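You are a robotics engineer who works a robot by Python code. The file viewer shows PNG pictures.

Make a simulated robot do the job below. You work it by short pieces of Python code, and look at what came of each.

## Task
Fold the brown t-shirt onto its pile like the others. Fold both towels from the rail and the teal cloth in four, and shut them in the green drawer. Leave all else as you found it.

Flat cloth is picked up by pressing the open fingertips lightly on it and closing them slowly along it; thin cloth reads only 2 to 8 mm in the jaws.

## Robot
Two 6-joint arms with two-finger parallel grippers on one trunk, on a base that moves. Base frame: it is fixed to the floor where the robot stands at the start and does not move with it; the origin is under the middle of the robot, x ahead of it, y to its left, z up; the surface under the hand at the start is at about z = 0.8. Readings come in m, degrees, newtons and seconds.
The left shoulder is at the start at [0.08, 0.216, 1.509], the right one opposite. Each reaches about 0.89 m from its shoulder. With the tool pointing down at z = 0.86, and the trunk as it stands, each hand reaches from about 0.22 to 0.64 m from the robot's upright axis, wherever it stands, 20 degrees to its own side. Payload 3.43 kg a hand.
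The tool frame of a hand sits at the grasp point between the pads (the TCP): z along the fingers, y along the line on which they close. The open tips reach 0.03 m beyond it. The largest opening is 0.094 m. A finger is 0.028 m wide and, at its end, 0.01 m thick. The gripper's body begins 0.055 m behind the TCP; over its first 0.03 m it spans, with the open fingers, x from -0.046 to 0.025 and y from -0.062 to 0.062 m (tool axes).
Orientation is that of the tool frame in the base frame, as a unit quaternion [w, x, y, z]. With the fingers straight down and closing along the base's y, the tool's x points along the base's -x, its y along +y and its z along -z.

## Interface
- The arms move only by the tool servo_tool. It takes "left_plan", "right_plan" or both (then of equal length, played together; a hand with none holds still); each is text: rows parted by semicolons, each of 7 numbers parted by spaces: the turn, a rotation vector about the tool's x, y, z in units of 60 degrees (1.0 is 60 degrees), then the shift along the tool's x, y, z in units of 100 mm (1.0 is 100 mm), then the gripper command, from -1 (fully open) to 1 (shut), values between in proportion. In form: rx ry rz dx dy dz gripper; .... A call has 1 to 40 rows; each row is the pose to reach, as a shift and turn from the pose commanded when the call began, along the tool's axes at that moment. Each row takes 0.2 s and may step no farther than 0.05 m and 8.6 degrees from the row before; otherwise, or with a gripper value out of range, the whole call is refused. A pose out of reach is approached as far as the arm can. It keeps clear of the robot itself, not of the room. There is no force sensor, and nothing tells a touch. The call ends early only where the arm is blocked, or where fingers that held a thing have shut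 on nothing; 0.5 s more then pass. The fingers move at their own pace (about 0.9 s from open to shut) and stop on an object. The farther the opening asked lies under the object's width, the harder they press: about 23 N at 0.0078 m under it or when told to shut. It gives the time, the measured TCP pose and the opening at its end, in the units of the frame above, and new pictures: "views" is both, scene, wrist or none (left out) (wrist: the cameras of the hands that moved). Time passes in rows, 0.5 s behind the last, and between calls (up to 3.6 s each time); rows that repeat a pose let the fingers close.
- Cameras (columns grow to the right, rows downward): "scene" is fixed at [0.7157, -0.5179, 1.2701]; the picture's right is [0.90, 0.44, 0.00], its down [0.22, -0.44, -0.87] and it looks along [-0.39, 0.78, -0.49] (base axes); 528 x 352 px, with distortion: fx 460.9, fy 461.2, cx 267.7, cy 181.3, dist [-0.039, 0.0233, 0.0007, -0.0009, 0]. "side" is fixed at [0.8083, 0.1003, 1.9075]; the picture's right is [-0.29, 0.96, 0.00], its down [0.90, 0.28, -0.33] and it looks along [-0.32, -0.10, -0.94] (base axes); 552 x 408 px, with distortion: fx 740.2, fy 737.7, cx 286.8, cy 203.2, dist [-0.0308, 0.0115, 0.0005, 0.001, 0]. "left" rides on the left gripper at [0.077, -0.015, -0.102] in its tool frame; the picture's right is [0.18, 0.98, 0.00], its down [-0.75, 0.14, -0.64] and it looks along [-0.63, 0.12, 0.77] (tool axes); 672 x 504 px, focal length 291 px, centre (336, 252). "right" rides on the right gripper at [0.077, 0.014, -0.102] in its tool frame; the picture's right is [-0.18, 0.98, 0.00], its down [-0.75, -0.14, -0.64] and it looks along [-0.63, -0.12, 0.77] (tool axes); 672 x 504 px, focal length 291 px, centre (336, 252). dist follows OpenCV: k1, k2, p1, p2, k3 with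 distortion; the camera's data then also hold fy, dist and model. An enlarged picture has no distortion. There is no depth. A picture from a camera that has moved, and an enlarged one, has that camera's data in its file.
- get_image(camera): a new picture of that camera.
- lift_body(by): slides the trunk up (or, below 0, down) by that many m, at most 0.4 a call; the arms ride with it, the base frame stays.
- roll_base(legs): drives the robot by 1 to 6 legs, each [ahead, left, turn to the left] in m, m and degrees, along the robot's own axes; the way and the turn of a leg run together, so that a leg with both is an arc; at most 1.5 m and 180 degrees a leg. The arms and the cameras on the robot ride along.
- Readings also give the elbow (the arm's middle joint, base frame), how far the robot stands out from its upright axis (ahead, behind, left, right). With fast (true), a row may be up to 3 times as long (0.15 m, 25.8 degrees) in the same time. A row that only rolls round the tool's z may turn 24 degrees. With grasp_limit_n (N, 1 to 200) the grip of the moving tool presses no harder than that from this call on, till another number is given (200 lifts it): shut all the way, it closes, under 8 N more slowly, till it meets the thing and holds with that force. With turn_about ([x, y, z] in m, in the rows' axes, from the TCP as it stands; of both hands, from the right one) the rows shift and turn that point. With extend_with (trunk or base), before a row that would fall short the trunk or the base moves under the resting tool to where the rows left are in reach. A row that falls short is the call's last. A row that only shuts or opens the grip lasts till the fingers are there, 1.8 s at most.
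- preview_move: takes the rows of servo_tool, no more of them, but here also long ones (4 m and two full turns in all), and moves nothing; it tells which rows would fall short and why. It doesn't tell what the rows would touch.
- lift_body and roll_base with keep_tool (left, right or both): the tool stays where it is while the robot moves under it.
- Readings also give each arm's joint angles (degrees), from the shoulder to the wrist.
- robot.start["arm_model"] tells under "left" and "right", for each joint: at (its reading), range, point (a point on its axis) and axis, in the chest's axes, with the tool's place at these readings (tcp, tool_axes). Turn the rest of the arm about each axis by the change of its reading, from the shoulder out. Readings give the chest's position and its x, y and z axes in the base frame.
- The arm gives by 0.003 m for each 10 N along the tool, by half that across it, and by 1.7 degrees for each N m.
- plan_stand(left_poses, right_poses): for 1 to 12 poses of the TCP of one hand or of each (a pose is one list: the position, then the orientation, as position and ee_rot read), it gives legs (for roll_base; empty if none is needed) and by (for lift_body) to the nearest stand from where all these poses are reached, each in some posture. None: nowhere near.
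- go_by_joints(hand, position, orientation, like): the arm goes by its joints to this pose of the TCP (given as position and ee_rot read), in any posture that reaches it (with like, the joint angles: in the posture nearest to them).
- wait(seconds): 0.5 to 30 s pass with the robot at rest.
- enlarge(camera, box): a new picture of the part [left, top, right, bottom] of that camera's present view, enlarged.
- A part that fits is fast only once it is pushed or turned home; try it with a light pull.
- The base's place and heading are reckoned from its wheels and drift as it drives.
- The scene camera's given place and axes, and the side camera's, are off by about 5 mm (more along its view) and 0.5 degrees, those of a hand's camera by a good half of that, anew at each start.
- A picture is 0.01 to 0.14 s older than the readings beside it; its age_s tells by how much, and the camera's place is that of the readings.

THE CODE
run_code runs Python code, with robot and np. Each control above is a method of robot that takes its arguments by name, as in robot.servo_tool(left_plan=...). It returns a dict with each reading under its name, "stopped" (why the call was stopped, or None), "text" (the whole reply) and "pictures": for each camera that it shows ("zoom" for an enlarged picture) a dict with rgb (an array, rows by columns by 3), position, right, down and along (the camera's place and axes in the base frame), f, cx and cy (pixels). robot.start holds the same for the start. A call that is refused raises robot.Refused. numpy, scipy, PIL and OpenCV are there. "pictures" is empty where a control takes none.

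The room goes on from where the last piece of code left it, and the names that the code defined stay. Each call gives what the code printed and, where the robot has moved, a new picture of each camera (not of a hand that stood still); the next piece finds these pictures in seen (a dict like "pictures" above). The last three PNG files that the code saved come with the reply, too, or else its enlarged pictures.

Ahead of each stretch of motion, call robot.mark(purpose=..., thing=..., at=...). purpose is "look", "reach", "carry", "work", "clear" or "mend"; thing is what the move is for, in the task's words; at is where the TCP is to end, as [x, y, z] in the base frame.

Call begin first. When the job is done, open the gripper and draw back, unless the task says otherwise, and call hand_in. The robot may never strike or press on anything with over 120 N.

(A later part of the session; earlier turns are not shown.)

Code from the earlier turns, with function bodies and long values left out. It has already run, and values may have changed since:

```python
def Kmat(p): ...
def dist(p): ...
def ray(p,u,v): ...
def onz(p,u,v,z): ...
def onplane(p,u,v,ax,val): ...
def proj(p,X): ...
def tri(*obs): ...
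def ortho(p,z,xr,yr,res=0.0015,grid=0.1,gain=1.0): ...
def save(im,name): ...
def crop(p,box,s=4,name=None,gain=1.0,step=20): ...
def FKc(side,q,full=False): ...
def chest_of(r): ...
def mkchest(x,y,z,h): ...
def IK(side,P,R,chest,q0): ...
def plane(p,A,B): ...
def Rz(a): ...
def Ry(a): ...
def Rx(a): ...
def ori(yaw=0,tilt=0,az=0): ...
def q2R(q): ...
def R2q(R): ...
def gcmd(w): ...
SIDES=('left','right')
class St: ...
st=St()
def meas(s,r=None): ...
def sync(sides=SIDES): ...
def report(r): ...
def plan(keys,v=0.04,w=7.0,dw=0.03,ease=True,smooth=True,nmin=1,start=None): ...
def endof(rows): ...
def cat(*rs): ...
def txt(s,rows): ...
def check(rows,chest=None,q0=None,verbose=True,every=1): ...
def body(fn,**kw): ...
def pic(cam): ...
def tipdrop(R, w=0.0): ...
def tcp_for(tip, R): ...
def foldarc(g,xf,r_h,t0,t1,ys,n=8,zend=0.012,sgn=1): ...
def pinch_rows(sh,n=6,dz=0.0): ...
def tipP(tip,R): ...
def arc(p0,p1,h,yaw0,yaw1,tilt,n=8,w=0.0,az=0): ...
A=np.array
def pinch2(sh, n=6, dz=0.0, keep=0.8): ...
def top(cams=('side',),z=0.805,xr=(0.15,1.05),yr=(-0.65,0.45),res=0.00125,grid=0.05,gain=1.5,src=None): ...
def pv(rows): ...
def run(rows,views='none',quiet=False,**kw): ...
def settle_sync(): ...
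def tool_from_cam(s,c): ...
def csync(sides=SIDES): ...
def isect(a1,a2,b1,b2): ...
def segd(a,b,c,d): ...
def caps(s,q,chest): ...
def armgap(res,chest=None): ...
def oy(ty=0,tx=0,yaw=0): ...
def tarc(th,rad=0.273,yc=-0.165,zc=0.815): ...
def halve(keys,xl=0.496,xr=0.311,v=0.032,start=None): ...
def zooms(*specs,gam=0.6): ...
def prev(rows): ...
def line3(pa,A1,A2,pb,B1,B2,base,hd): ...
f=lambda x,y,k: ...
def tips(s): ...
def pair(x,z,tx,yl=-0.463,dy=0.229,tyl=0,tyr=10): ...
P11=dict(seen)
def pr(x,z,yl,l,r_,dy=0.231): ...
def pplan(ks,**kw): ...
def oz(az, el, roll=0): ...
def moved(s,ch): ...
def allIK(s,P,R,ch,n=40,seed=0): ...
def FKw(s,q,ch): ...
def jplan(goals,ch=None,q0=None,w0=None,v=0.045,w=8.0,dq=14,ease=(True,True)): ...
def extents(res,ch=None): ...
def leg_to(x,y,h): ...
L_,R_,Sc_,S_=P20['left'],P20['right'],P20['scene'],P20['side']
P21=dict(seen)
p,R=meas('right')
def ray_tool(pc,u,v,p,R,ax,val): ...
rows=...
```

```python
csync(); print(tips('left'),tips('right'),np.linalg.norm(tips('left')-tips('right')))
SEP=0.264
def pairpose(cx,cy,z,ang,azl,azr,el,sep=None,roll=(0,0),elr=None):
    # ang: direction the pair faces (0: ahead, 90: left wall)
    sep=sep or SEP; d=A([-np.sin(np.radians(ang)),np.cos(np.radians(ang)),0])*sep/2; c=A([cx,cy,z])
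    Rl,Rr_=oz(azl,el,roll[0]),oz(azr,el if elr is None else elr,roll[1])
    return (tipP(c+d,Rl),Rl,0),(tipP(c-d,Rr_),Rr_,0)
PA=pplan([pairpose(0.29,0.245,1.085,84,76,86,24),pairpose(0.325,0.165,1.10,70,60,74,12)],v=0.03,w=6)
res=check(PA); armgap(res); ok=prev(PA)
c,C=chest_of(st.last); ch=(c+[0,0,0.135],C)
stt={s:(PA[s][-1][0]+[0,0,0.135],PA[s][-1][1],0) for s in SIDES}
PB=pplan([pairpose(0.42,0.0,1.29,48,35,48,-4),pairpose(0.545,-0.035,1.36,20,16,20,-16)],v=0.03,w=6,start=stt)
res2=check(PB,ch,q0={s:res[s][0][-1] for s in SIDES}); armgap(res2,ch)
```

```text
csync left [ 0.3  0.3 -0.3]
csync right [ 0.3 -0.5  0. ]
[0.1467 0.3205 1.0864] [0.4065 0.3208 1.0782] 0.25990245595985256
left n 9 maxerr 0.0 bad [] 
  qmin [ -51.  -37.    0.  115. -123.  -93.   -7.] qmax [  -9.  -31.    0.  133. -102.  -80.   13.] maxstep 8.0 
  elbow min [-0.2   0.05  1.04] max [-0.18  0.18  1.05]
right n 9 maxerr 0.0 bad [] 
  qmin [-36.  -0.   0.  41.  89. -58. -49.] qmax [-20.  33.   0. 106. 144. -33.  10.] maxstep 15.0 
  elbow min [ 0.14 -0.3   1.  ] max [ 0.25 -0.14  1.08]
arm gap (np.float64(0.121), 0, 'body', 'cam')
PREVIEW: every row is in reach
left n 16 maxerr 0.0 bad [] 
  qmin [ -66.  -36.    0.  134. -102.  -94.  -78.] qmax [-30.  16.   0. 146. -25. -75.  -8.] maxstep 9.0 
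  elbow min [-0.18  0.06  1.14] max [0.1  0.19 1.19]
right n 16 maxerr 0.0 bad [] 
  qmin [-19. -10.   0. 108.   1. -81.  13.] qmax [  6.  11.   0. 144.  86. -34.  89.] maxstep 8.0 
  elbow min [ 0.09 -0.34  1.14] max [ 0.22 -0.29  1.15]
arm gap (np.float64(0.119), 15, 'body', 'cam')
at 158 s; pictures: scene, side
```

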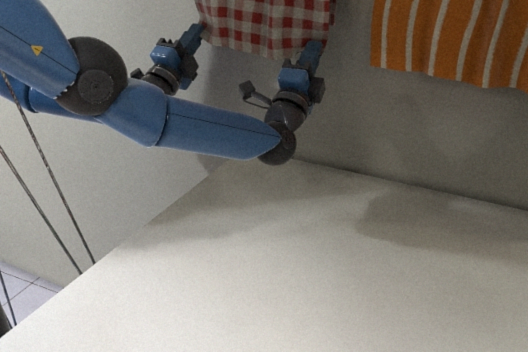

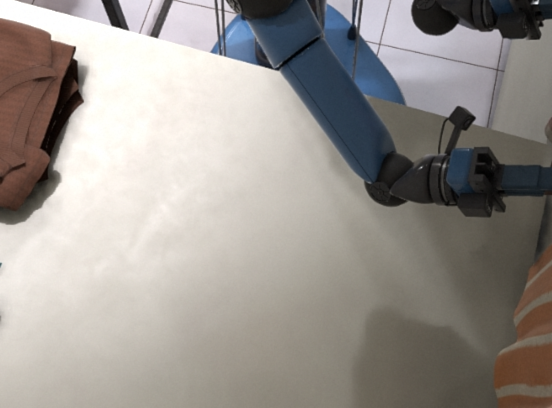

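```python
SEP=0.262
PA=pplan([pairpose(0.29,0.245,1.085,84,76,86,24),pairpose(0.335,0.17,1.10,68,55,72,12)],v=0.03,w=6)
robot.mark(purpose='carry',thing='red checked towel (off the rail, onto the table)',at=[0.53,-0.35,0.85])
if prev(PA):
    run(PA); r=body('lift_body',by=0.135)
    PB=pplan([pairpose(0.43,0.03,1.28,45,22,45,-6),pairpose(0.545,-0.035,1.36,20,12,20,-16)],v=0.03,w=6)
    res=check(PB); armgap(res); ok=prev(PB)
```

```text
PREVIEW: every row is in reach
t 160.8 stopped: None base [-0.0334, -0.1498, 19.4] chest [-0.0307, -0.1483, 1.3655]
  left [0.1965 0.194  1.0955] err mm [-0.2 -1.   1.7] deg 0.4 w 0.002 q [-44.9, -38.9, 0.0, 134.0, -101.7, -79.5, -2.9] el [-0.2069, 0.167, 1.06]
  right [0.448  0.095  1.0919] err mm [ 0.6  2.  -1.9] deg 0.3 w 0.002 q [-20.8, 0.1, 0.0, 104.8, 88.6, -31.1, 9.1] el [0.145, -0.301, 1.003]
t 163.1 stopped: None base [-0.0334, -0.1498, 19.4] chest [-0.0308, -0.1484, 1.4998]
  left [0.1965 0.1941 1.23  ] err mm [0. 0. 0.] deg 0.0 w 0.002 q [-44.8, -38.9, 0.0, 134.0, -101.7, -79.4, -2.8] el [-0.2069, 0.166, 1.195]
  right [0.4481 0.0953 1.2266] err mm [0. 0. 0.] deg 0.0 w 0.002 q [-20.8, 0.2, 0.0, 104.9, 88.3, -31.1, 9.3] el [0.146, -0.3, 1.138]
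left n 15 maxerr 15.7 bad [6, 7, 8, 9] 
  qmin [ -49.  -39.    0.  135. -100.  -80.  -81.] qmax [-27.  15.   0. 147. -19. -54.  -4.] maxstep 11.0 
  elbow min [-0.21  0.06  1.14] max [0.1  0.18 1.19]
right n 15 maxerr 0.0 bad [] 
  qmin [-20.  -9.   0. 107.   1. -81.  14.] qmax [  1.  12.   0. 144.  84. -31.  90.] maxstep 9.0 
  elbow min [ 0.1  -0.33  1.14] max [ 0.22 -0.29  1.15]
arm gap (np.float64(0.124), 14, 'body', 'cam')
PREVIEW: left hand would fall short: row 7, 8, 9, 10, 11, 12, 13 (row 7: joint 3 at its end (1 is at the shoulder); short by 0.023 m and 6.0 degrees; another posture of the arm reaches the last pose; with extend_with the robot looks for a place from which the rows are in reach)
at 163 s; pictures: scene, right, left, side
```

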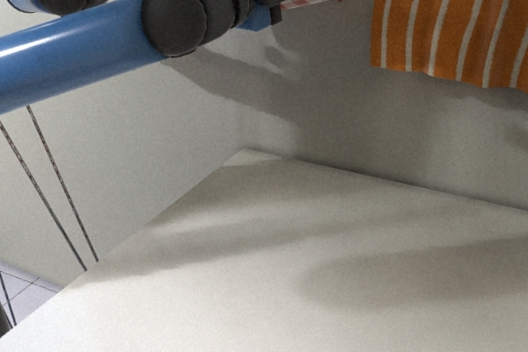

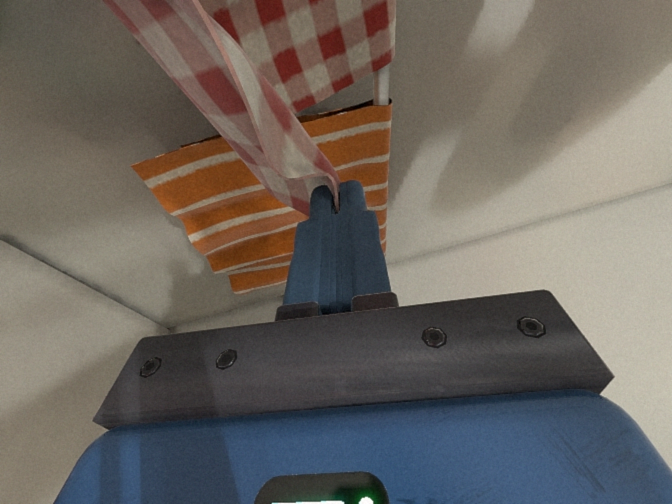

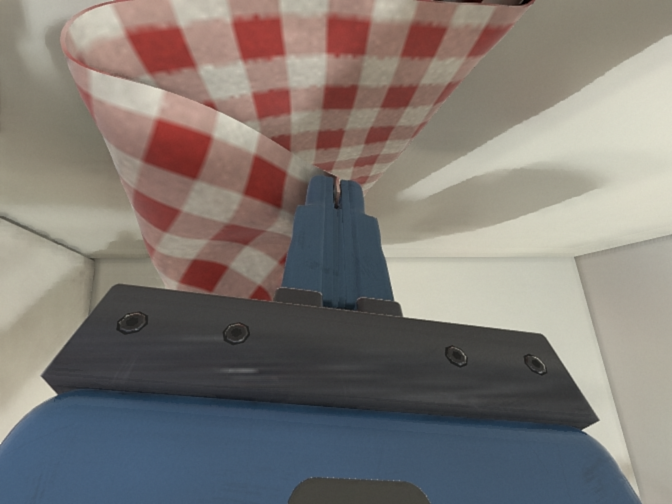

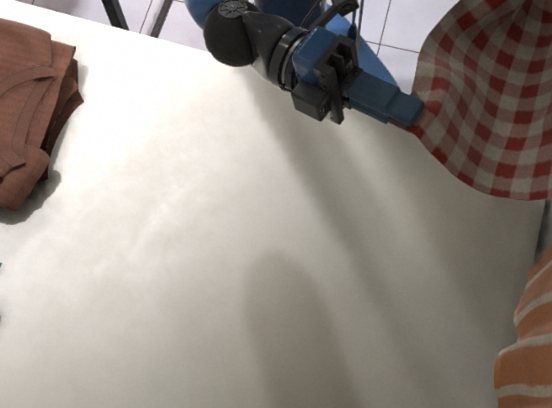

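```python
P22=dict(seen); csync()
PB=pplan([pairpose(0.42,0.04,1.22,46,28,46,2),pairpose(0.50,-0.025,1.27,28,16,28,-6),pairpose(0.55,-0.035,1.365,20,12,20,-14)],v=0.03,w=6)
res=check(PB); armgap(res)
if prev(PB): r=run(PB)
```

```text
csync left [ 0.2  0.8 -1.2]
csync right [ 0.2 -1.2  1.1]
left n 16 maxerr 0.0 bad [] 
  qmin [ -49.  -39.    0.  134. -101.  -78.  -81.] qmax [-27.  15.   0. 137. -19. -47.  -3.] maxstep 11.0 
  elbow min [-0.21  0.06  1.14] max [0.1  0.17 1.19]
right n 16 maxerr 0.0 bad [] 
  qmin [-20. -15.   0. 107.   1. -78.  12.] qmax [  3.  11.   0. 143.  86. -28.  89.] maxstep 9.0 
  elbow min [ 0.06 -0.35  1.14] max [ 0.22 -0.29  1.15]
arm gap (np.float64(0.124), 15, 'body', 'cam')
PREVIEW: every row is in reach
t 167.1 stopped: None base [-0.0334, -0.1498, 19.4] chest [-0.0304, -0.1484, 1.4998]
  left [0.4767 0.0822 1.3749] err mm [-0.   0.2  2.6] deg 0.5 w 0.002 q [-27.1, 15.5, 0.0, 137.0, -19.7, -78.0, -80.4] el [0.104, 0.064, 1.161]
  right [ 0.5678 -0.1676  1.3709] err mm [ 0.3  0.5 -1.4] deg 0.3 w 0.002 q [1.0, 11.1, 0.0, 142.9, 1.7, -78.0, 89.5] el [0.217, -0.291, 1.152]
at 167 s; pictures: scene, right, left, side
```

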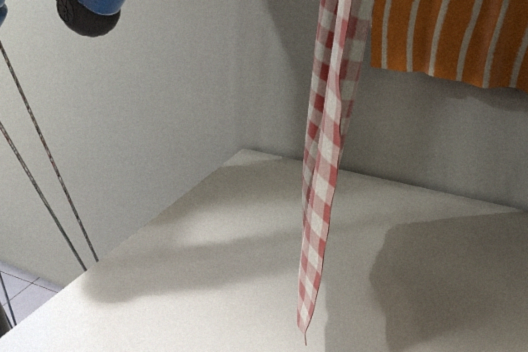

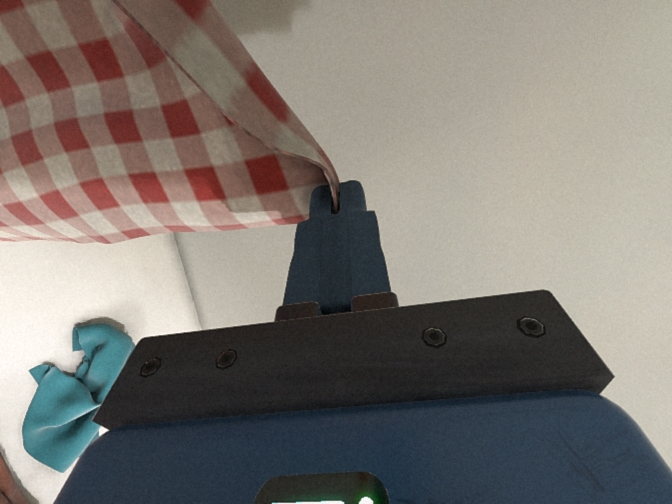

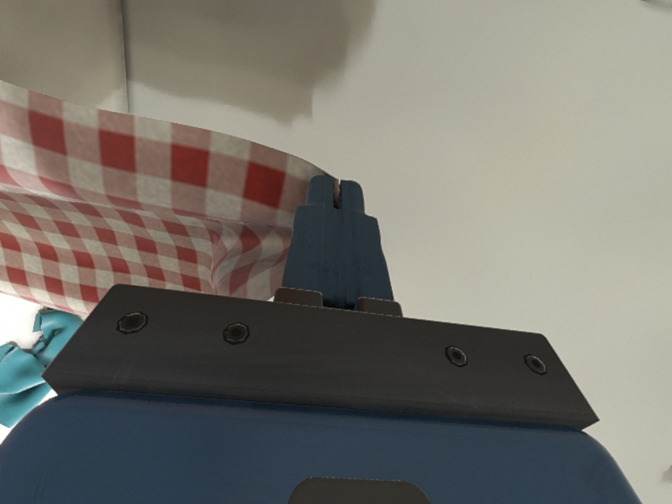

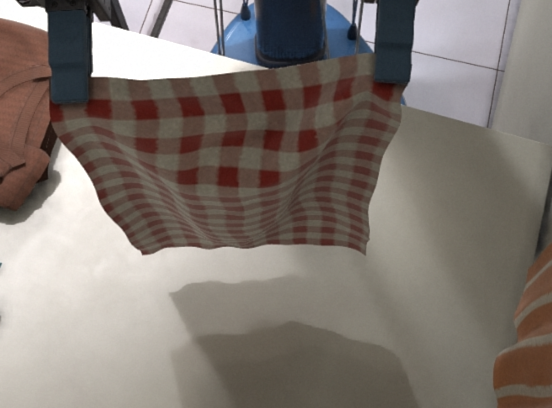

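```python
P23=dict(seen)
X,e=tri((P23['side'],141,254),(P23['scene'],306,345)); print(X,e,onz(P23['side'],367,254,X[2]))
print(tips('left'),tips('right'))
print('orange corners',tri((P22['right'],133,166),(R_,345,254)),tri((P22['right'],234,293),(P11['left'],78,229)))
a,=zooms(('side',[30,30,430,280]))
```

```text
[ 0.5971 -0.1865  0.8726] [0.0016, 0.0016] [0.4988 0.1263 0.8726]
[0.5052 0.0881 1.365 ] [ 0.5948 -0.1581  1.365 ]
orange corners (array([0.5207, 0.3019, 1.0587]), [0.0009, 0.0009]) (array([0.7276, 0.2511, 1.0786]), [0.0051, 0.0051])
at 170 s; pictures: z0.png
```

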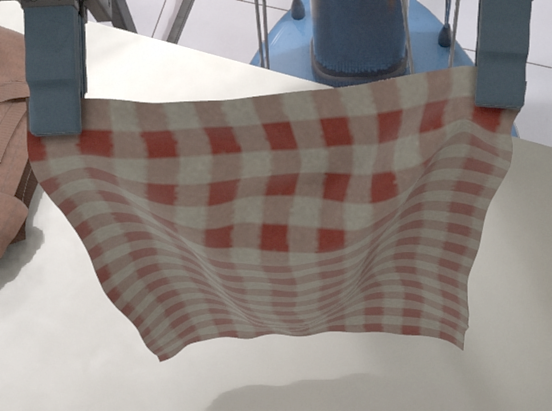

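```python
r=body('roll_base',legs=[leg_to(-0.03,-0.125,-2)])
SEP=0.272
S1=pplan([pairpose(0.585,-0.20,1.315,0,0,0,-22),pairpose(0.52,-0.20,1.265,0,0,0,-34),pairpose(0.39,-0.20,1.155,0,-8,0,-56),pairpose(0.275,-0.20,1.055,0,-10,0,-72)],v=0.028,w=6)
res=check(S1); armgap(res); ok=prev(S1)
```

```text
t 171.6 stopped: None base [-0.0281, -0.1243, -1.8] chest [-0.0298, -0.1254, 1.4998]
  left [ 0.5266 -0.0959  1.3746] err mm [0. 0. 0.] deg 0.0 w 0.002 q [-27.2, 15.4, 0.0, 137.0, -19.7, -77.9, -80.3] el [0.172, 0.023, 1.16]
  right [ 0.5204 -0.3617  1.371 ] err mm [0. 0. 0.] deg 0.0 w 0.002 q [1.0, 11.2, 0.0, 142.8, 1.7, -78.0, 89.4] el [0.149, -0.349, 1.152]
left n 18 maxerr 0.0 bad [] 
  qmin [ -42.  -20.    0.  130.  -24. -107.  -80.] qmax [-24.  16.   0. 144. -10. -78. -61.] maxstep 5.0 
  elbow min [-0.01  0.03  1.14] max [0.18 0.15 1.16]
right n 18 maxerr 6.5 bad [10, 11, 12, 13, 14, 15] 
  qmin [  -5.  -28.    0.  134.   -1. -104.   90.] qmax [ -0.  14.   0. 147.   1. -78.  92.] maxstep 5.0 
  elbow min [-0.1  -0.35  1.14] max [ 0.16 -0.34  1.16]
arm gap (np.float64(0.119), 5, 'wrist', 'cam')
PREVIEW: right hand would fall short: row 11, 12, 13, 14, 15, 16, 17 (row 11: joint 3 at its end (1 is at the shoulder); short by 0.019 m and 2.0 degrees; another posture of the arm reaches the last pose; with extend_with the robot looks for a place from which the rows are in reach)
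at 173 s; pictures: scene, right, left, side
```

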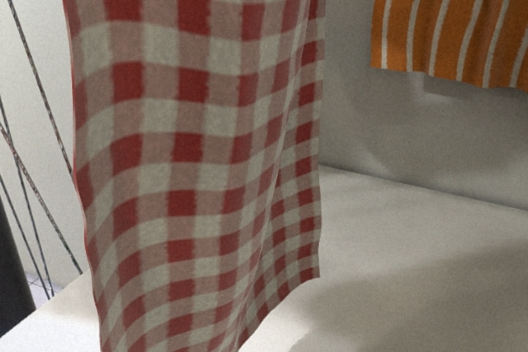

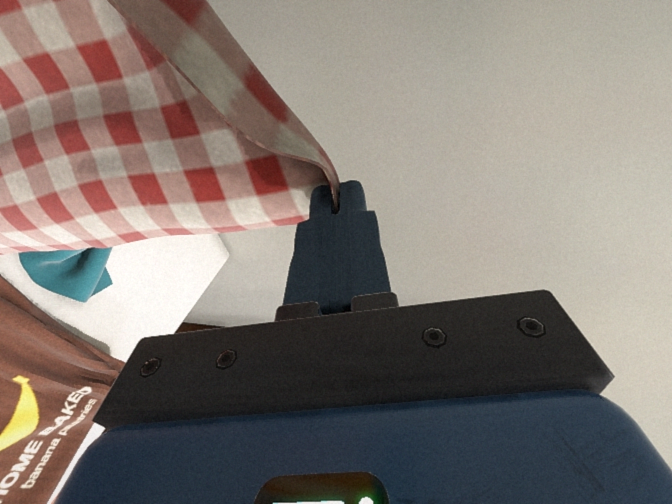

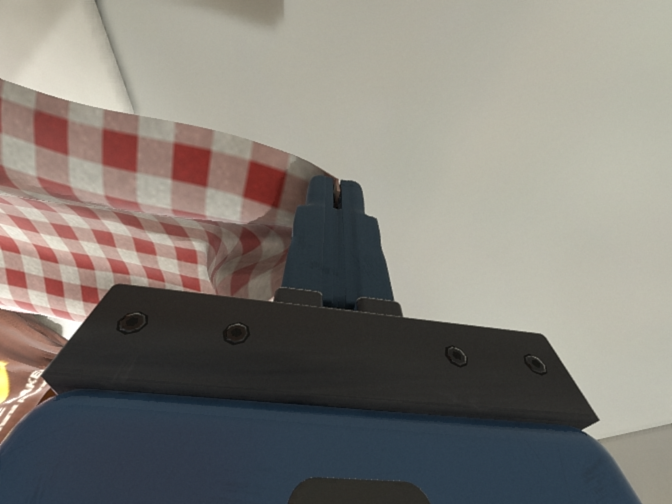

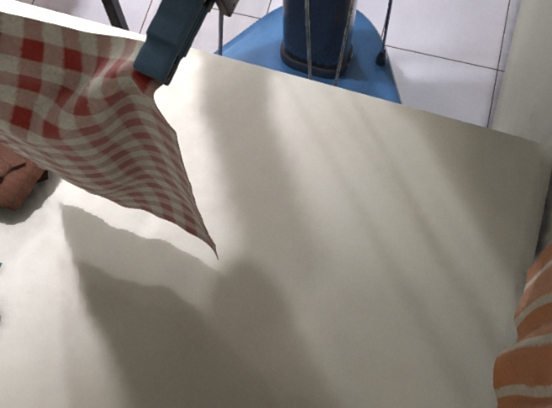

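```python
csync()
S1=pplan([pairpose(0.595,-0.20,1.315,0,0,0,-24),pairpose(0.53,-0.20,1.262,0,0,0,-40),pairpose(0.40,-0.20,1.15,0,-8,0,-63),pairpose(0.28,-0.20,1.05,0,-10,0,-79)],v=0.028,w=6)
res=check(S1); armgap(res)
if prev(S1):
    r=run(S1); top(('side',),xr=(0.15,0.85),yr=(-0.6,0.42),res=0.001,z=0.803,gain=1.1)
```

```text
csync left [-0.5  1.3 -1.2]
csync right [-0.7 -1.8  0.9]
left n 18 maxerr 0.0 bad [] 
  qmin [ -37.  -15.    0.  128.  -22. -115.  -80.] qmax [-23.  18.   0. 140.  -6. -78. -64.] maxstep 7.0 
  elbow min [0.01 0.02 1.14] max [0.19 0.12 1.17]
right n 18 maxerr 0.0 bad [] 
  qmin [  -4.  -22.    0.  132.   -1. -114.   90.] qmax [  0.  16.   0. 144.   1. -78.  92.] maxstep 7.0 
  elbow min [-0.06 -0.35  1.14] max [ 0.18 -0.34  1.16]
arm gap (np.float64(0.118), 17, 'body', 'cam')
PREVIEW: every row is in reach
t 179.6 stopped: None base [-0.0281, -0.1243, -1.8] chest [-0.0303, -0.1252, 1.4998]
  left [ 0.2739 -0.0647  1.0798] err mm [-0.5 -1.7  0.4] deg 0.2 w 0.002 q [-37.3, -14.9, 0.0, 137.7, -5.9, -112.9, -63.4] el [0.012, 0.124, 1.14]
  right [ 0.2751 -0.3342  1.0778] err mm [ 0.8  1.8 -1.6] deg 0.3 w 0.002 q [-4.4, -21.5, 0.0, 142.1, -0.3, -109.6, 92.2] el [-0.056, -0.348, 1.149]
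at 180 s; pictures: scene, right, left, side, top_side.png
```

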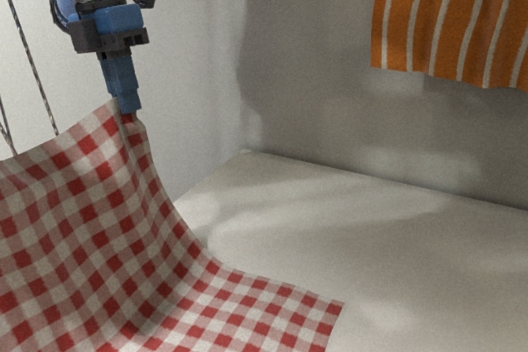

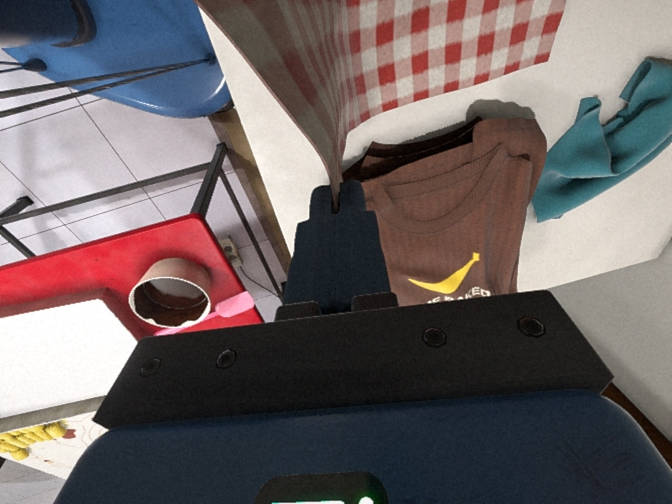

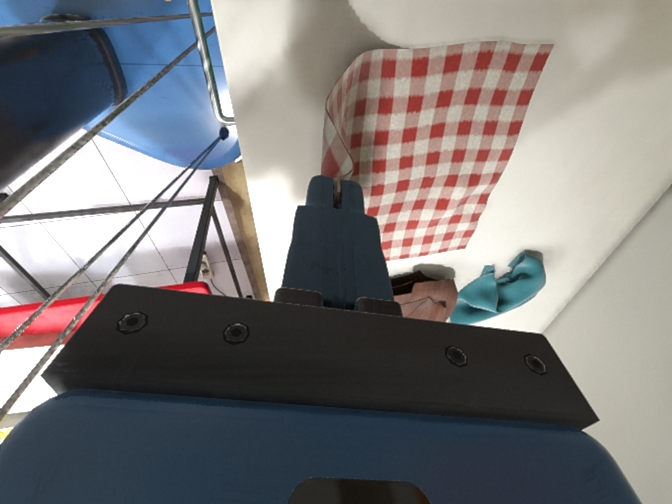

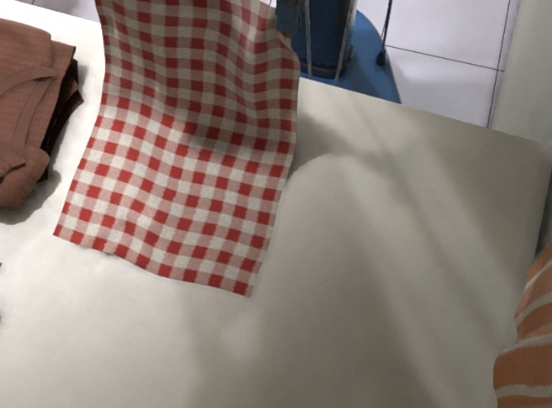

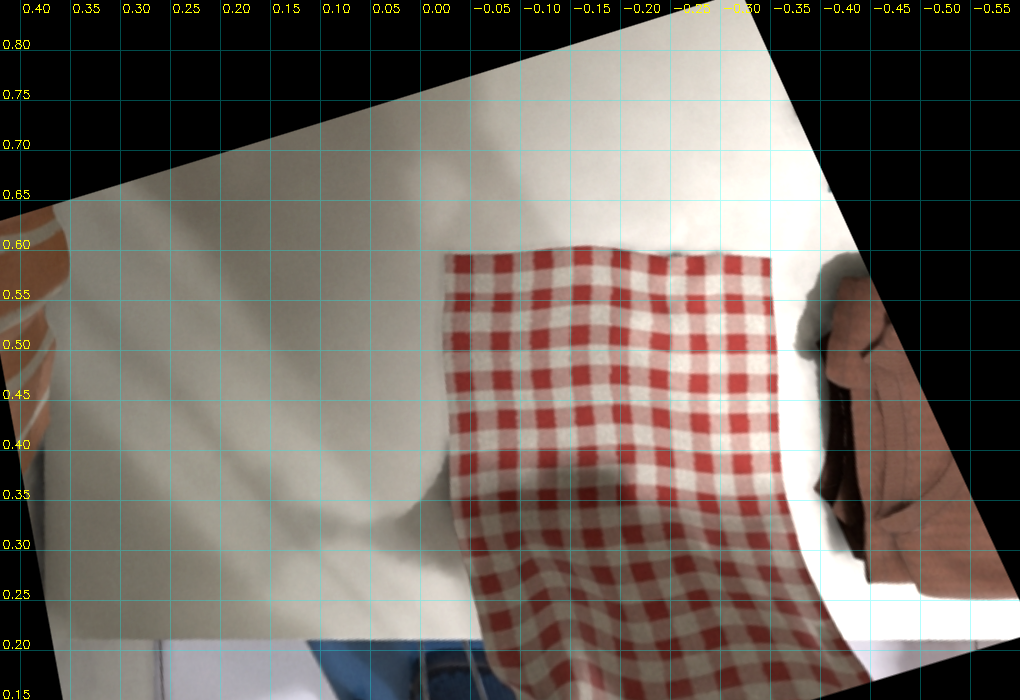

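```python
P24=dict(seen); csync()
print(onz(P24['left'],553,44,0.802),onz(P24['right'],549,62,0.802),onz(P24['left'],466,248,0.802))
robot.mark(purpose='work',thing='red checked towel (first fold)',at=[0.57,-0.33,0.842])
S2=pplan([pairpose(0.37,-0.193,1.035,0,-5,0,-79,0.282),pairpose(0.47,-0.189,0.985,0,0,0,-84,0.288),pairpose(0.545,-0.187,0.90,0,0,0,-84,0.288),pairpose(0.574,-0.186,0.815,0,0,0,-79,0.288)],v=0.028,w=6)
res=check(S2); armgap(res)
if prev(S2):
    r=run(S2); top(('side',),xr=(0.15,0.85),yr=(-0.6,0.42),res=0.001,z=0.805,gain=1.1)
```

```text
csync left [-0.4 -0.5  0.5]
csync right [ 1.2  0.2 -1.3]
[ 0.5965 -0.0262  0.802 ] [ 0.6019 -0.3564  0.802 ] [ 0.5936 -0.3551  0.802 ]
left n 16 maxerr 0.0 bad [] 
  qmin [ -35.  -13.    0.   37.   -5. -113.  -74.] qmax [-13.  30.   0. 136.  -2. -56. -65.] maxstep 9.0 
  elbow min [0.02 0.03 1.14] max [0.26 0.12 1.2 ]
right n 16 maxerr 0.0 bad [] 
  qmin [  -4.  -19.    0.   39.   -0. -111.   91.] qmax [ -3.  29.   0. 140.  -0. -57.  92.] maxstep 9.0 
  elbow min [-0.04 -0.35  1.14] max [ 0.25 -0.34  1.2 ]
arm gap (np.float64(0.12), 0, 'body', 'cam')
PREVIEW: every row is in reach
t 184.1 stopped: None base [-0.0281, -0.1243, -1.8] chest [-0.0301, -0.1253, 1.4998]
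  left [ 0.5699 -0.0421  0.8453] err mm [ 1.6 -0.1  0.9] deg 0.3 w 0.002 q [-13.5, 30.1, 0.0, 37.0, -3.7, -56.5, -72.8] el [0.263, 0.031, 1.205]
  right [ 0.569  -0.3295  0.8458] err mm [0.7 0.5 1.4] deg 0.2 w 0.002 q [-3.6, 28.6, 0.0, 39.6, -0.5, -57.1, 92.1] el [0.248, -0.337, 1.2]
at 184 s; pictures: scene, right, left, side, top_side.png
```

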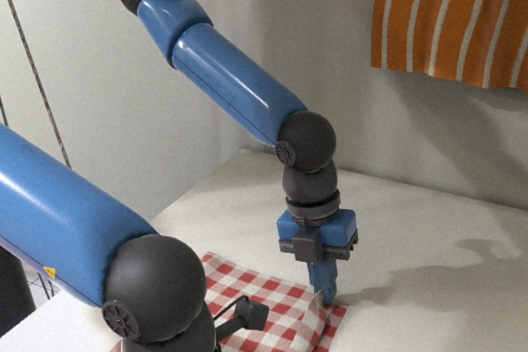

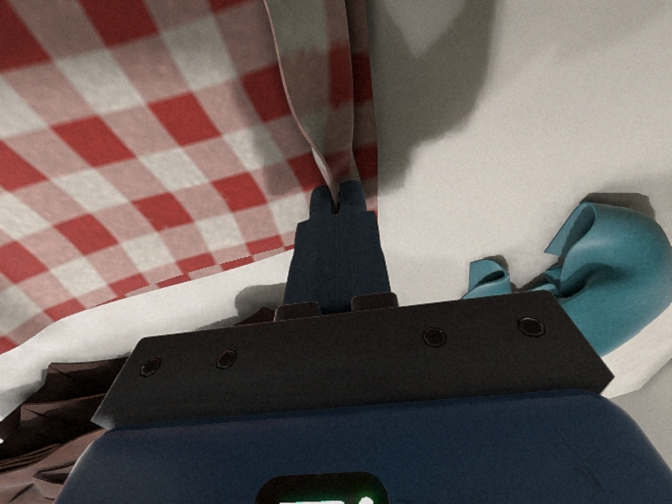

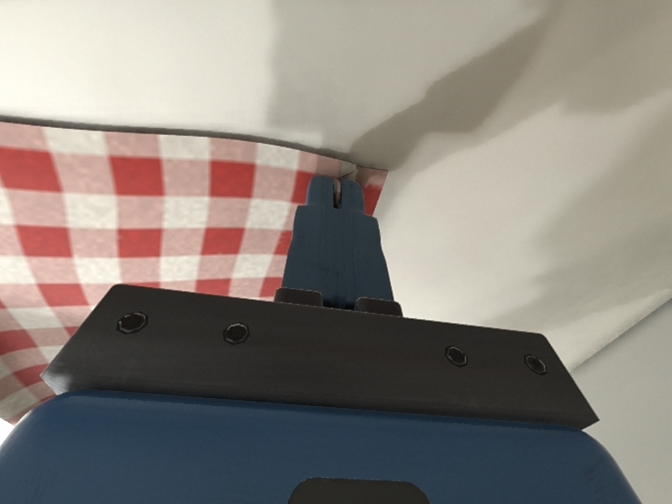

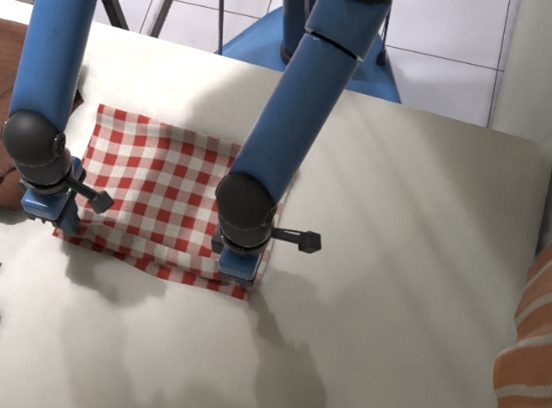

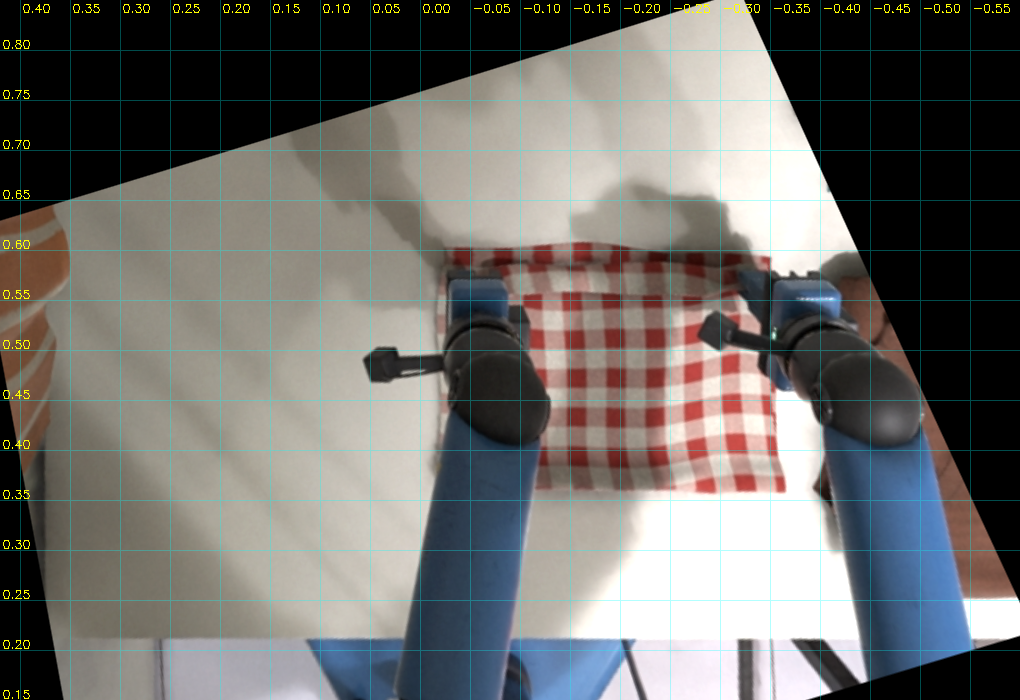

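```python
csync()
def setw(k,w): return tuple((x[0],x[1],w) for x in k)
r1=pplan([setw(pairpose(0.586,-0.186,0.818,0,0,0,-75,0.288),0.03),setw(pairpose(0.632,-0.186,0.820,0,0,0,-63,0.288),0.03),setw(pairpose(0.625,-0.186,0.865,0,0,0,-70,0.288),0.035)],v=0.02,dw=0.014,ease=(True,False))
Rl,Rr_=oy(-5,4,0),oy(-5,4,0)
r2=plan({'left':[(tipP([0.565,0.0,0.93],Rl),Rl,0.04)],'right':[(tipP([0.42,-0.20,0.93],oy(0,4,20)),oy(0,4,20),0.04)]},v=0.045,w=8,start=endof(r1),ease=(False,True))
rows=cat(r1,r2); res=check(rows); g=armgap(res)
if prev(rows):
    robot.mark(purpose='clear',thing='red checked towel',at=[0.42,-0.20,0.96])
    r=run(rows); top(('side',),xr=(0.15,0.85),yr=(-0.6,0.42),res=0.001,z=0.805,gain=1.1)
```

```text
csync left [1.  1.2 0.7]
csync right [ 0.5 -1.   1.4]
left n 23 maxerr 0.0 bad [] 
  qmin [-14.  23.   0.  29. -10. -89. -73.] qmax [ -6.  33.   0.  70.   4. -38.   8.] maxstep 8.0 
  elbow min [0.23 0.03 1.18] max [0.28 0.06 1.22]
right n 23 maxerr 0.0 bad [] 
  qmin [-24.   5.   0.  31.  -1. -97.   1.] qmax [ -3.  32.   0.  95.   2. -38.  92.] maxstep 8.0 
  elbow min [ 0.11 -0.34  1.14] max [ 0.26 -0.32  1.21]
arm gap (np.float64(0.108), 17, 'body', 'body')
PREVIEW: every row is in reach
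t 189.5 stopped: None base [-0.0281, -0.1243, -1.8] chest [-0.0301, -0.1251, 1.4998]
  left [0.5626 0.0008 0.9593] err mm [-0.3 -1.8 -0.5] deg 0.3 w 0.04 q [-6.1, 23.1, 0.0, 70.4, 4.3, -88.5, 8.4] el [0.231, 0.063, 1.181]
  right [ 0.4168 -0.1986  0.9586] err mm [-1.1  1.4 -1.3] deg 0.5 w 0.041 q [-23.8, 4.9, 0.0, 95.6, -1.5, -96.3, 1.3] el [0.105, -0.318, 1.142]
at 189 s; pictures: scene, right, left, side, top_side.png
```

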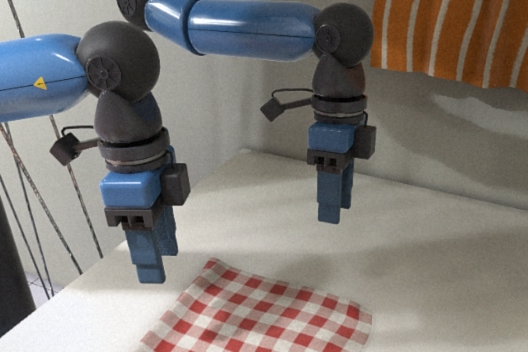

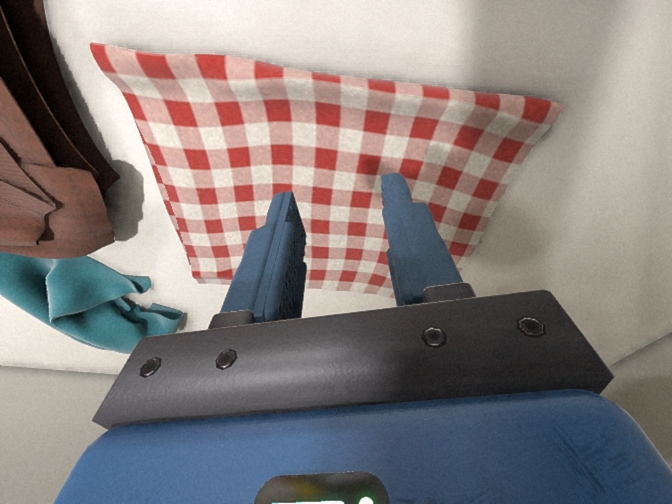

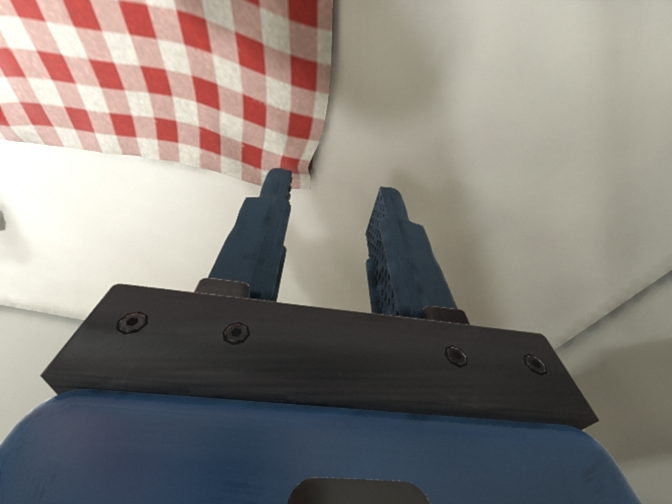

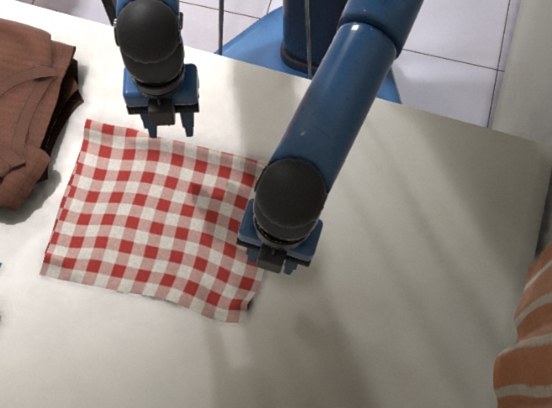

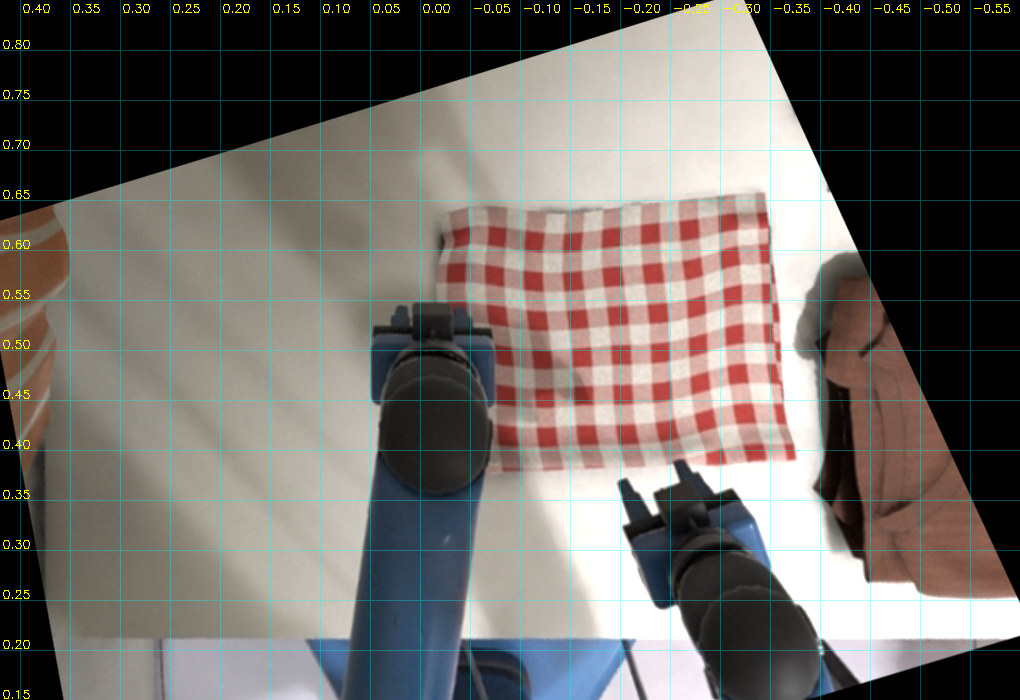

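```python
P25=dict(seen); csync()
a,b=zooms(('side',[30,170,130,290]),('left',[230,60,400,200]),gam=0.9)
R0=oy(0,0,0)
def tp(x,y,z,R,w): return (tipP([x,y,z],R),R,w)
M1=plan({'left':[tp(0.47,-0.075,0.86,R0,0.07),tp(0.445,-0.095,0.8022,R0,0.07)],'right':[tp(0.45,-0.275,0.86,R0,0.07),tp(0.452,-0.285,0.8022,R0,0.07)]},v=0.03)
M2=plan({'left':[tp(0.402,-0.095,0.8022,R0,0.07)],'right':[tp(0.398,-0.285,0.8022,R0,0.07)]},v=0.012,start=endof(M1))
res=check(cat(M1,M2)); armgap(res); ok=prev(cat(M1,M2))
```

```text
csync left [-0.2 -2.  -0.8]
csync right [-1.5  1.6 -1.5]
left n 15 maxerr 0.0 bad [] 
  qmin [-26.   9.   0.  58.  -0. -89.  10.] qmax [ -7.  22.   0.  74.   4. -74.  28.] maxstep 5.0 
  elbow min [0.14 0.03 1.15] max [0.22 0.06 1.18]
right n 15 maxerr 0.0 bad [] 
  qmin [-22.   3.   0.  62.  -1. -96.   1.] qmax [-10.  13.   0.  95.   0. -75.   9.] maxstep 5.0 
  elbow min [ 0.1  -0.33  1.14] max [ 0.16 -0.32  1.15]
arm gap (np.float64(0.044), 12, 'body', 'body')
PREVIEW: every row is in reach
at 189 s; pictures: scene, side, z0.png, z1.png
```

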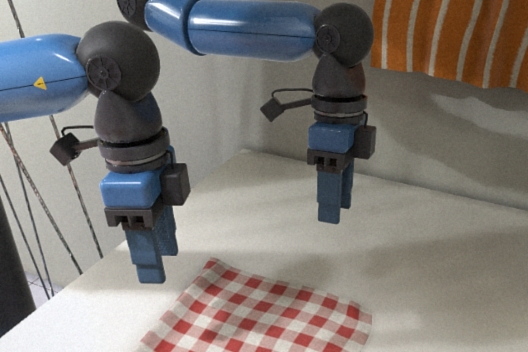

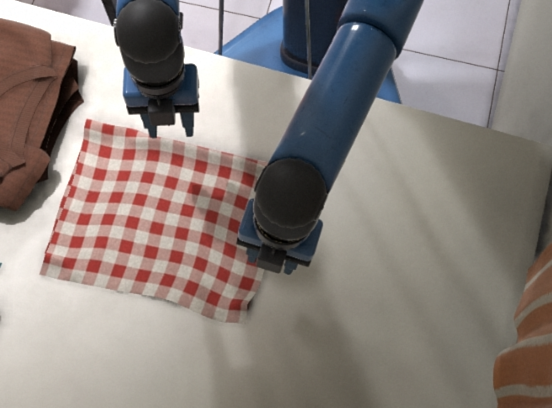

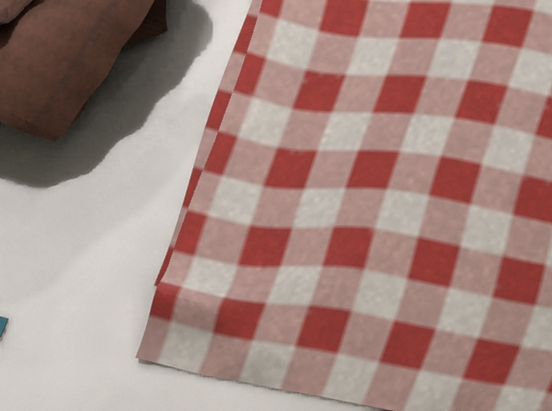

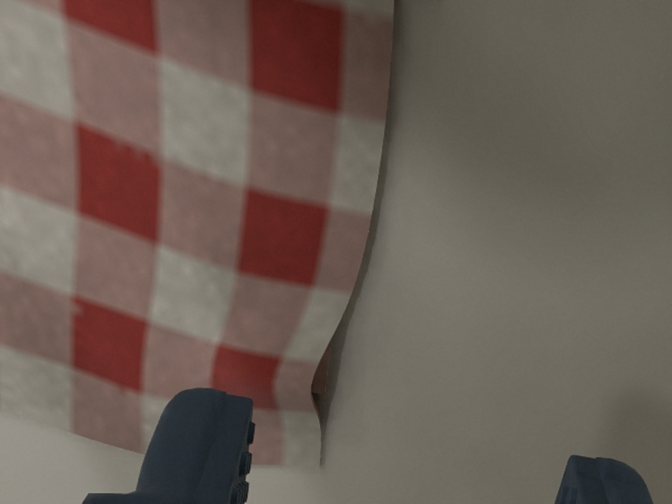

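```python
print(onz(a,155,286,0.803),onz(a,136,358,0.803),onz(b,325,392,0.803),onz(b,320,465,0.803))
robot.mark(purpose='mend',thing='red checked towel (upper layer overshoots)',at=[0.40,-0.285,0.832])
M2=plan({'left':[tp(0.408,-0.095,0.8022,R0,0.07)],'right':[tp(0.405,-0.285,0.8022,R0,0.07)]},v=0.012,start=endof(M1))
run(M1); r=run(M2); top(('side',),xr=(0.15,0.85),yr=(-0.6,0.42),res=0.001,z=0.805,gain=1.1)
```

```text
[ 0.6248 -0.3496  0.803 ] [ 0.6584 -0.3443  0.803 ] [ 0.617  -0.0274  0.803 ] [ 0.6392 -0.0259  0.803 ]
t 191.7 stopped: None base [-0.0281, -0.1243, -1.8] chest [-0.0303, -0.1254, 1.4999]
  left [ 0.4445 -0.0947  0.8334] err mm [-0.5  0.3  1.2] deg 0.4 w 0.07 q [-23.4, 15.6, 0.0, 58.5, -0.3, -74.2, 25.4] el [0.177, 0.031, 1.161]
  right [ 0.4522 -0.2858  0.8333] err mm [ 0.2 -0.8  1.1] deg 0.3 w 0.07 q [-9.9, 12.8, 0.0, 62.5, 0.1, -75.5, 8.0] el [0.158, -0.327, 1.155]
t 193.4 stopped: None base [-0.0281, -0.1243, -1.8] chest [-0.0303, -0.1253, 1.4998]
  left [ 0.4075 -0.0948  0.8336] err mm [-0.5  0.2  1.4] deg 0.2 w 0.07 q [-25.7, 9.3, 0.0, 67.3, -0.2, -76.7, 27.6] el [0.141, 0.044, 1.148]
  right [ 0.4048 -0.2854  0.833 ] err mm [-0.2 -0.4  0.8] deg 0.3 w 0.07 q [-11.0, 4.5, 0.0, 73.3, 0.1, -77.9, 9.1] el [0.106, -0.333, 1.142]
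at 193 s; pictures: scene, right, left, side, top_side.png
```

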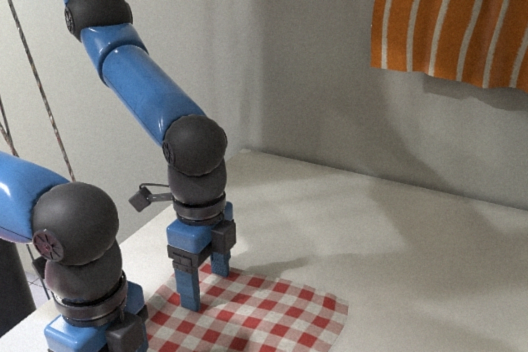

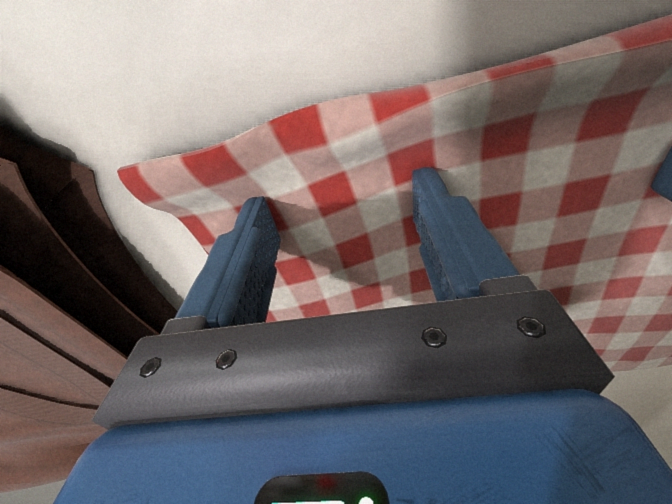

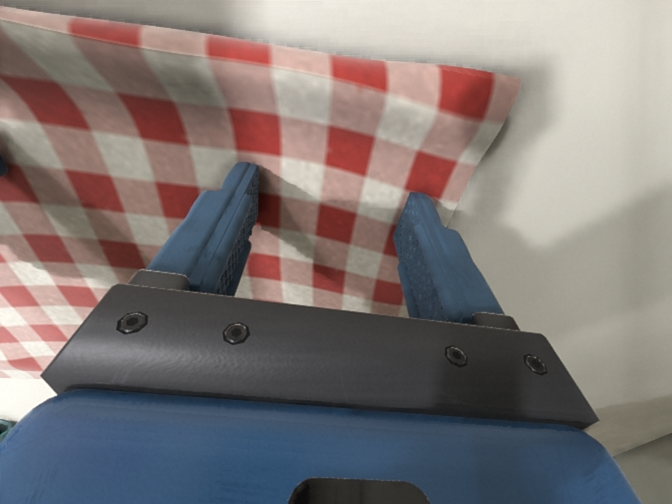

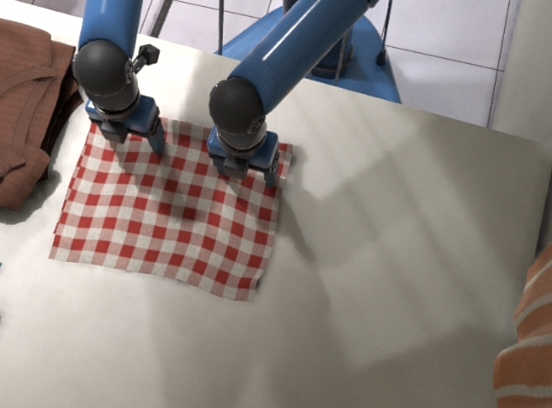

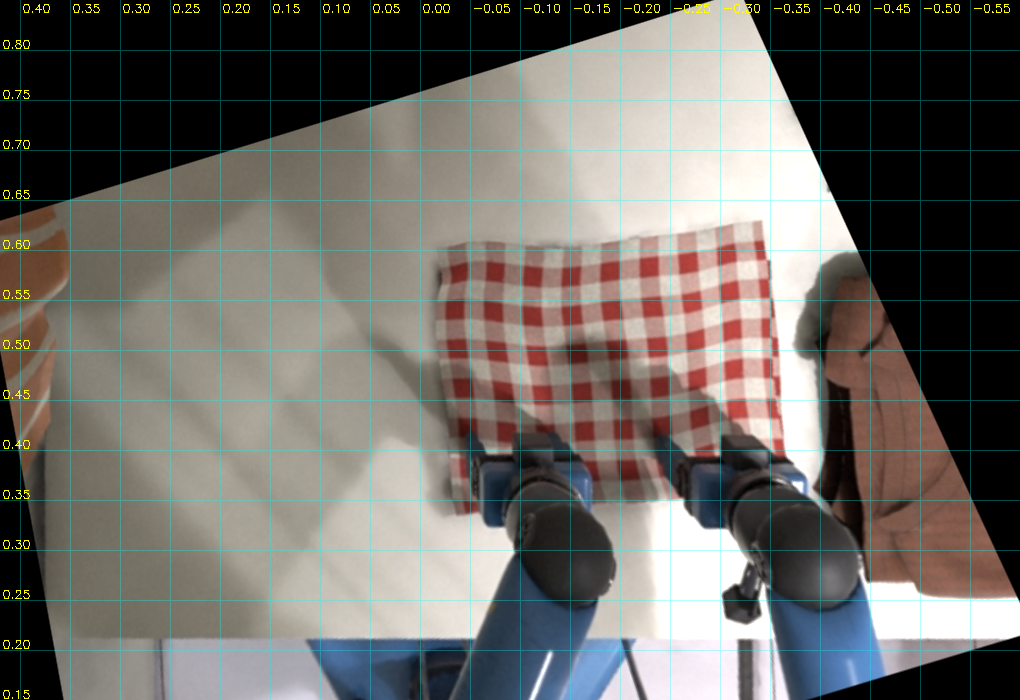

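```python
robot.mark(purpose='work',thing='red checked towel (slide it nearer for the second fold)',at=[0.33,-0.28,0.832])
M3=plan({'left':[tp(0.35,-0.092,0.8015,R0,0.07)],'right':[tp(0.33,-0.28,0.801,R0,0.07)]},v=0.016)
Rl,Rr_=oy(-4,3,0),oy(-4,3,0)
M4=plan({'left':[tp(0.365,-0.08,0.85,R0,0.06),tp(0.46,-0.02,0.875,Rl,0.045),tp(0.51,-0.035,0.86,Rl,0.04)],'right':[tp(0.33,-0.28,0.85,R0,0.06),tp(0.32,-0.21,0.875,Rr_,0.045),tp(0.31,-0.10,0.87,Rr_,0.04)]},v=0.035,start=endof(M3))
res=check(cat(M3,M4)); armgap(res); ok=prev(cat(M3,M4))
ch=mkchest(-0.02,-0.07,1.40,-13)
for y,tl,trr in [(-0.05,-3,-3),(-0.32,-3,-3)]:
    rs=check({'left':[tp(0.515,y,0.803,oy(tl,0),0)],'right':[tp(0.31,y,0.803,oy(trr,5),0)]},ch,verbose=False); print([(rs[s][1].round(1),rs[s][0].round()) for s in rs]); armgap(rs,ch)
```

```text
left n 16 maxerr 0.0 bad [] 
  qmin [-30.  -0.   0.  67.   0. -88.  12.] qmax [-11.  17.   0.  89.   3. -77.  31.] maxstep 6.0 
  elbow min [0.09 0.05 1.14] max [0.19 0.07 1.16]
right n 16 maxerr 0.0 bad [] 
  qmin [-47. -10.   0.  75.  -5. -92.   9.] qmax [-11.   3.   0. 101.   0. -78.  45.] maxstep 6.0 
  elbow min [ 0.02 -0.35  1.14] max [ 0.1  -0.31  1.14]
arm gap (np.float64(0.02), 15, 'fore', 'fore')
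PREVIEW: every row is in reach
[(array([0.]), array([[ -8.,  13.,   0.,  80.,   3., -92.,  21.]])), (array([0.]), array([[-56.,   4.,   0.,  92.,  -6., -94.,  42.]]))]
arm gap (np.float64(-0.011), 0, 'fore', 'fore')
[(array([9.7]), array([[-33.,  53.,   0.,  12.,   2., -62.,  45.]])), (array([0.]), array([[-11., -12.,   0., 108.,  -3., -91.,  -2.]]))]
arm gap (np.float64(0.058), 0, 'cam', 'wrist')
at 193 s; pictures: scene, side
```

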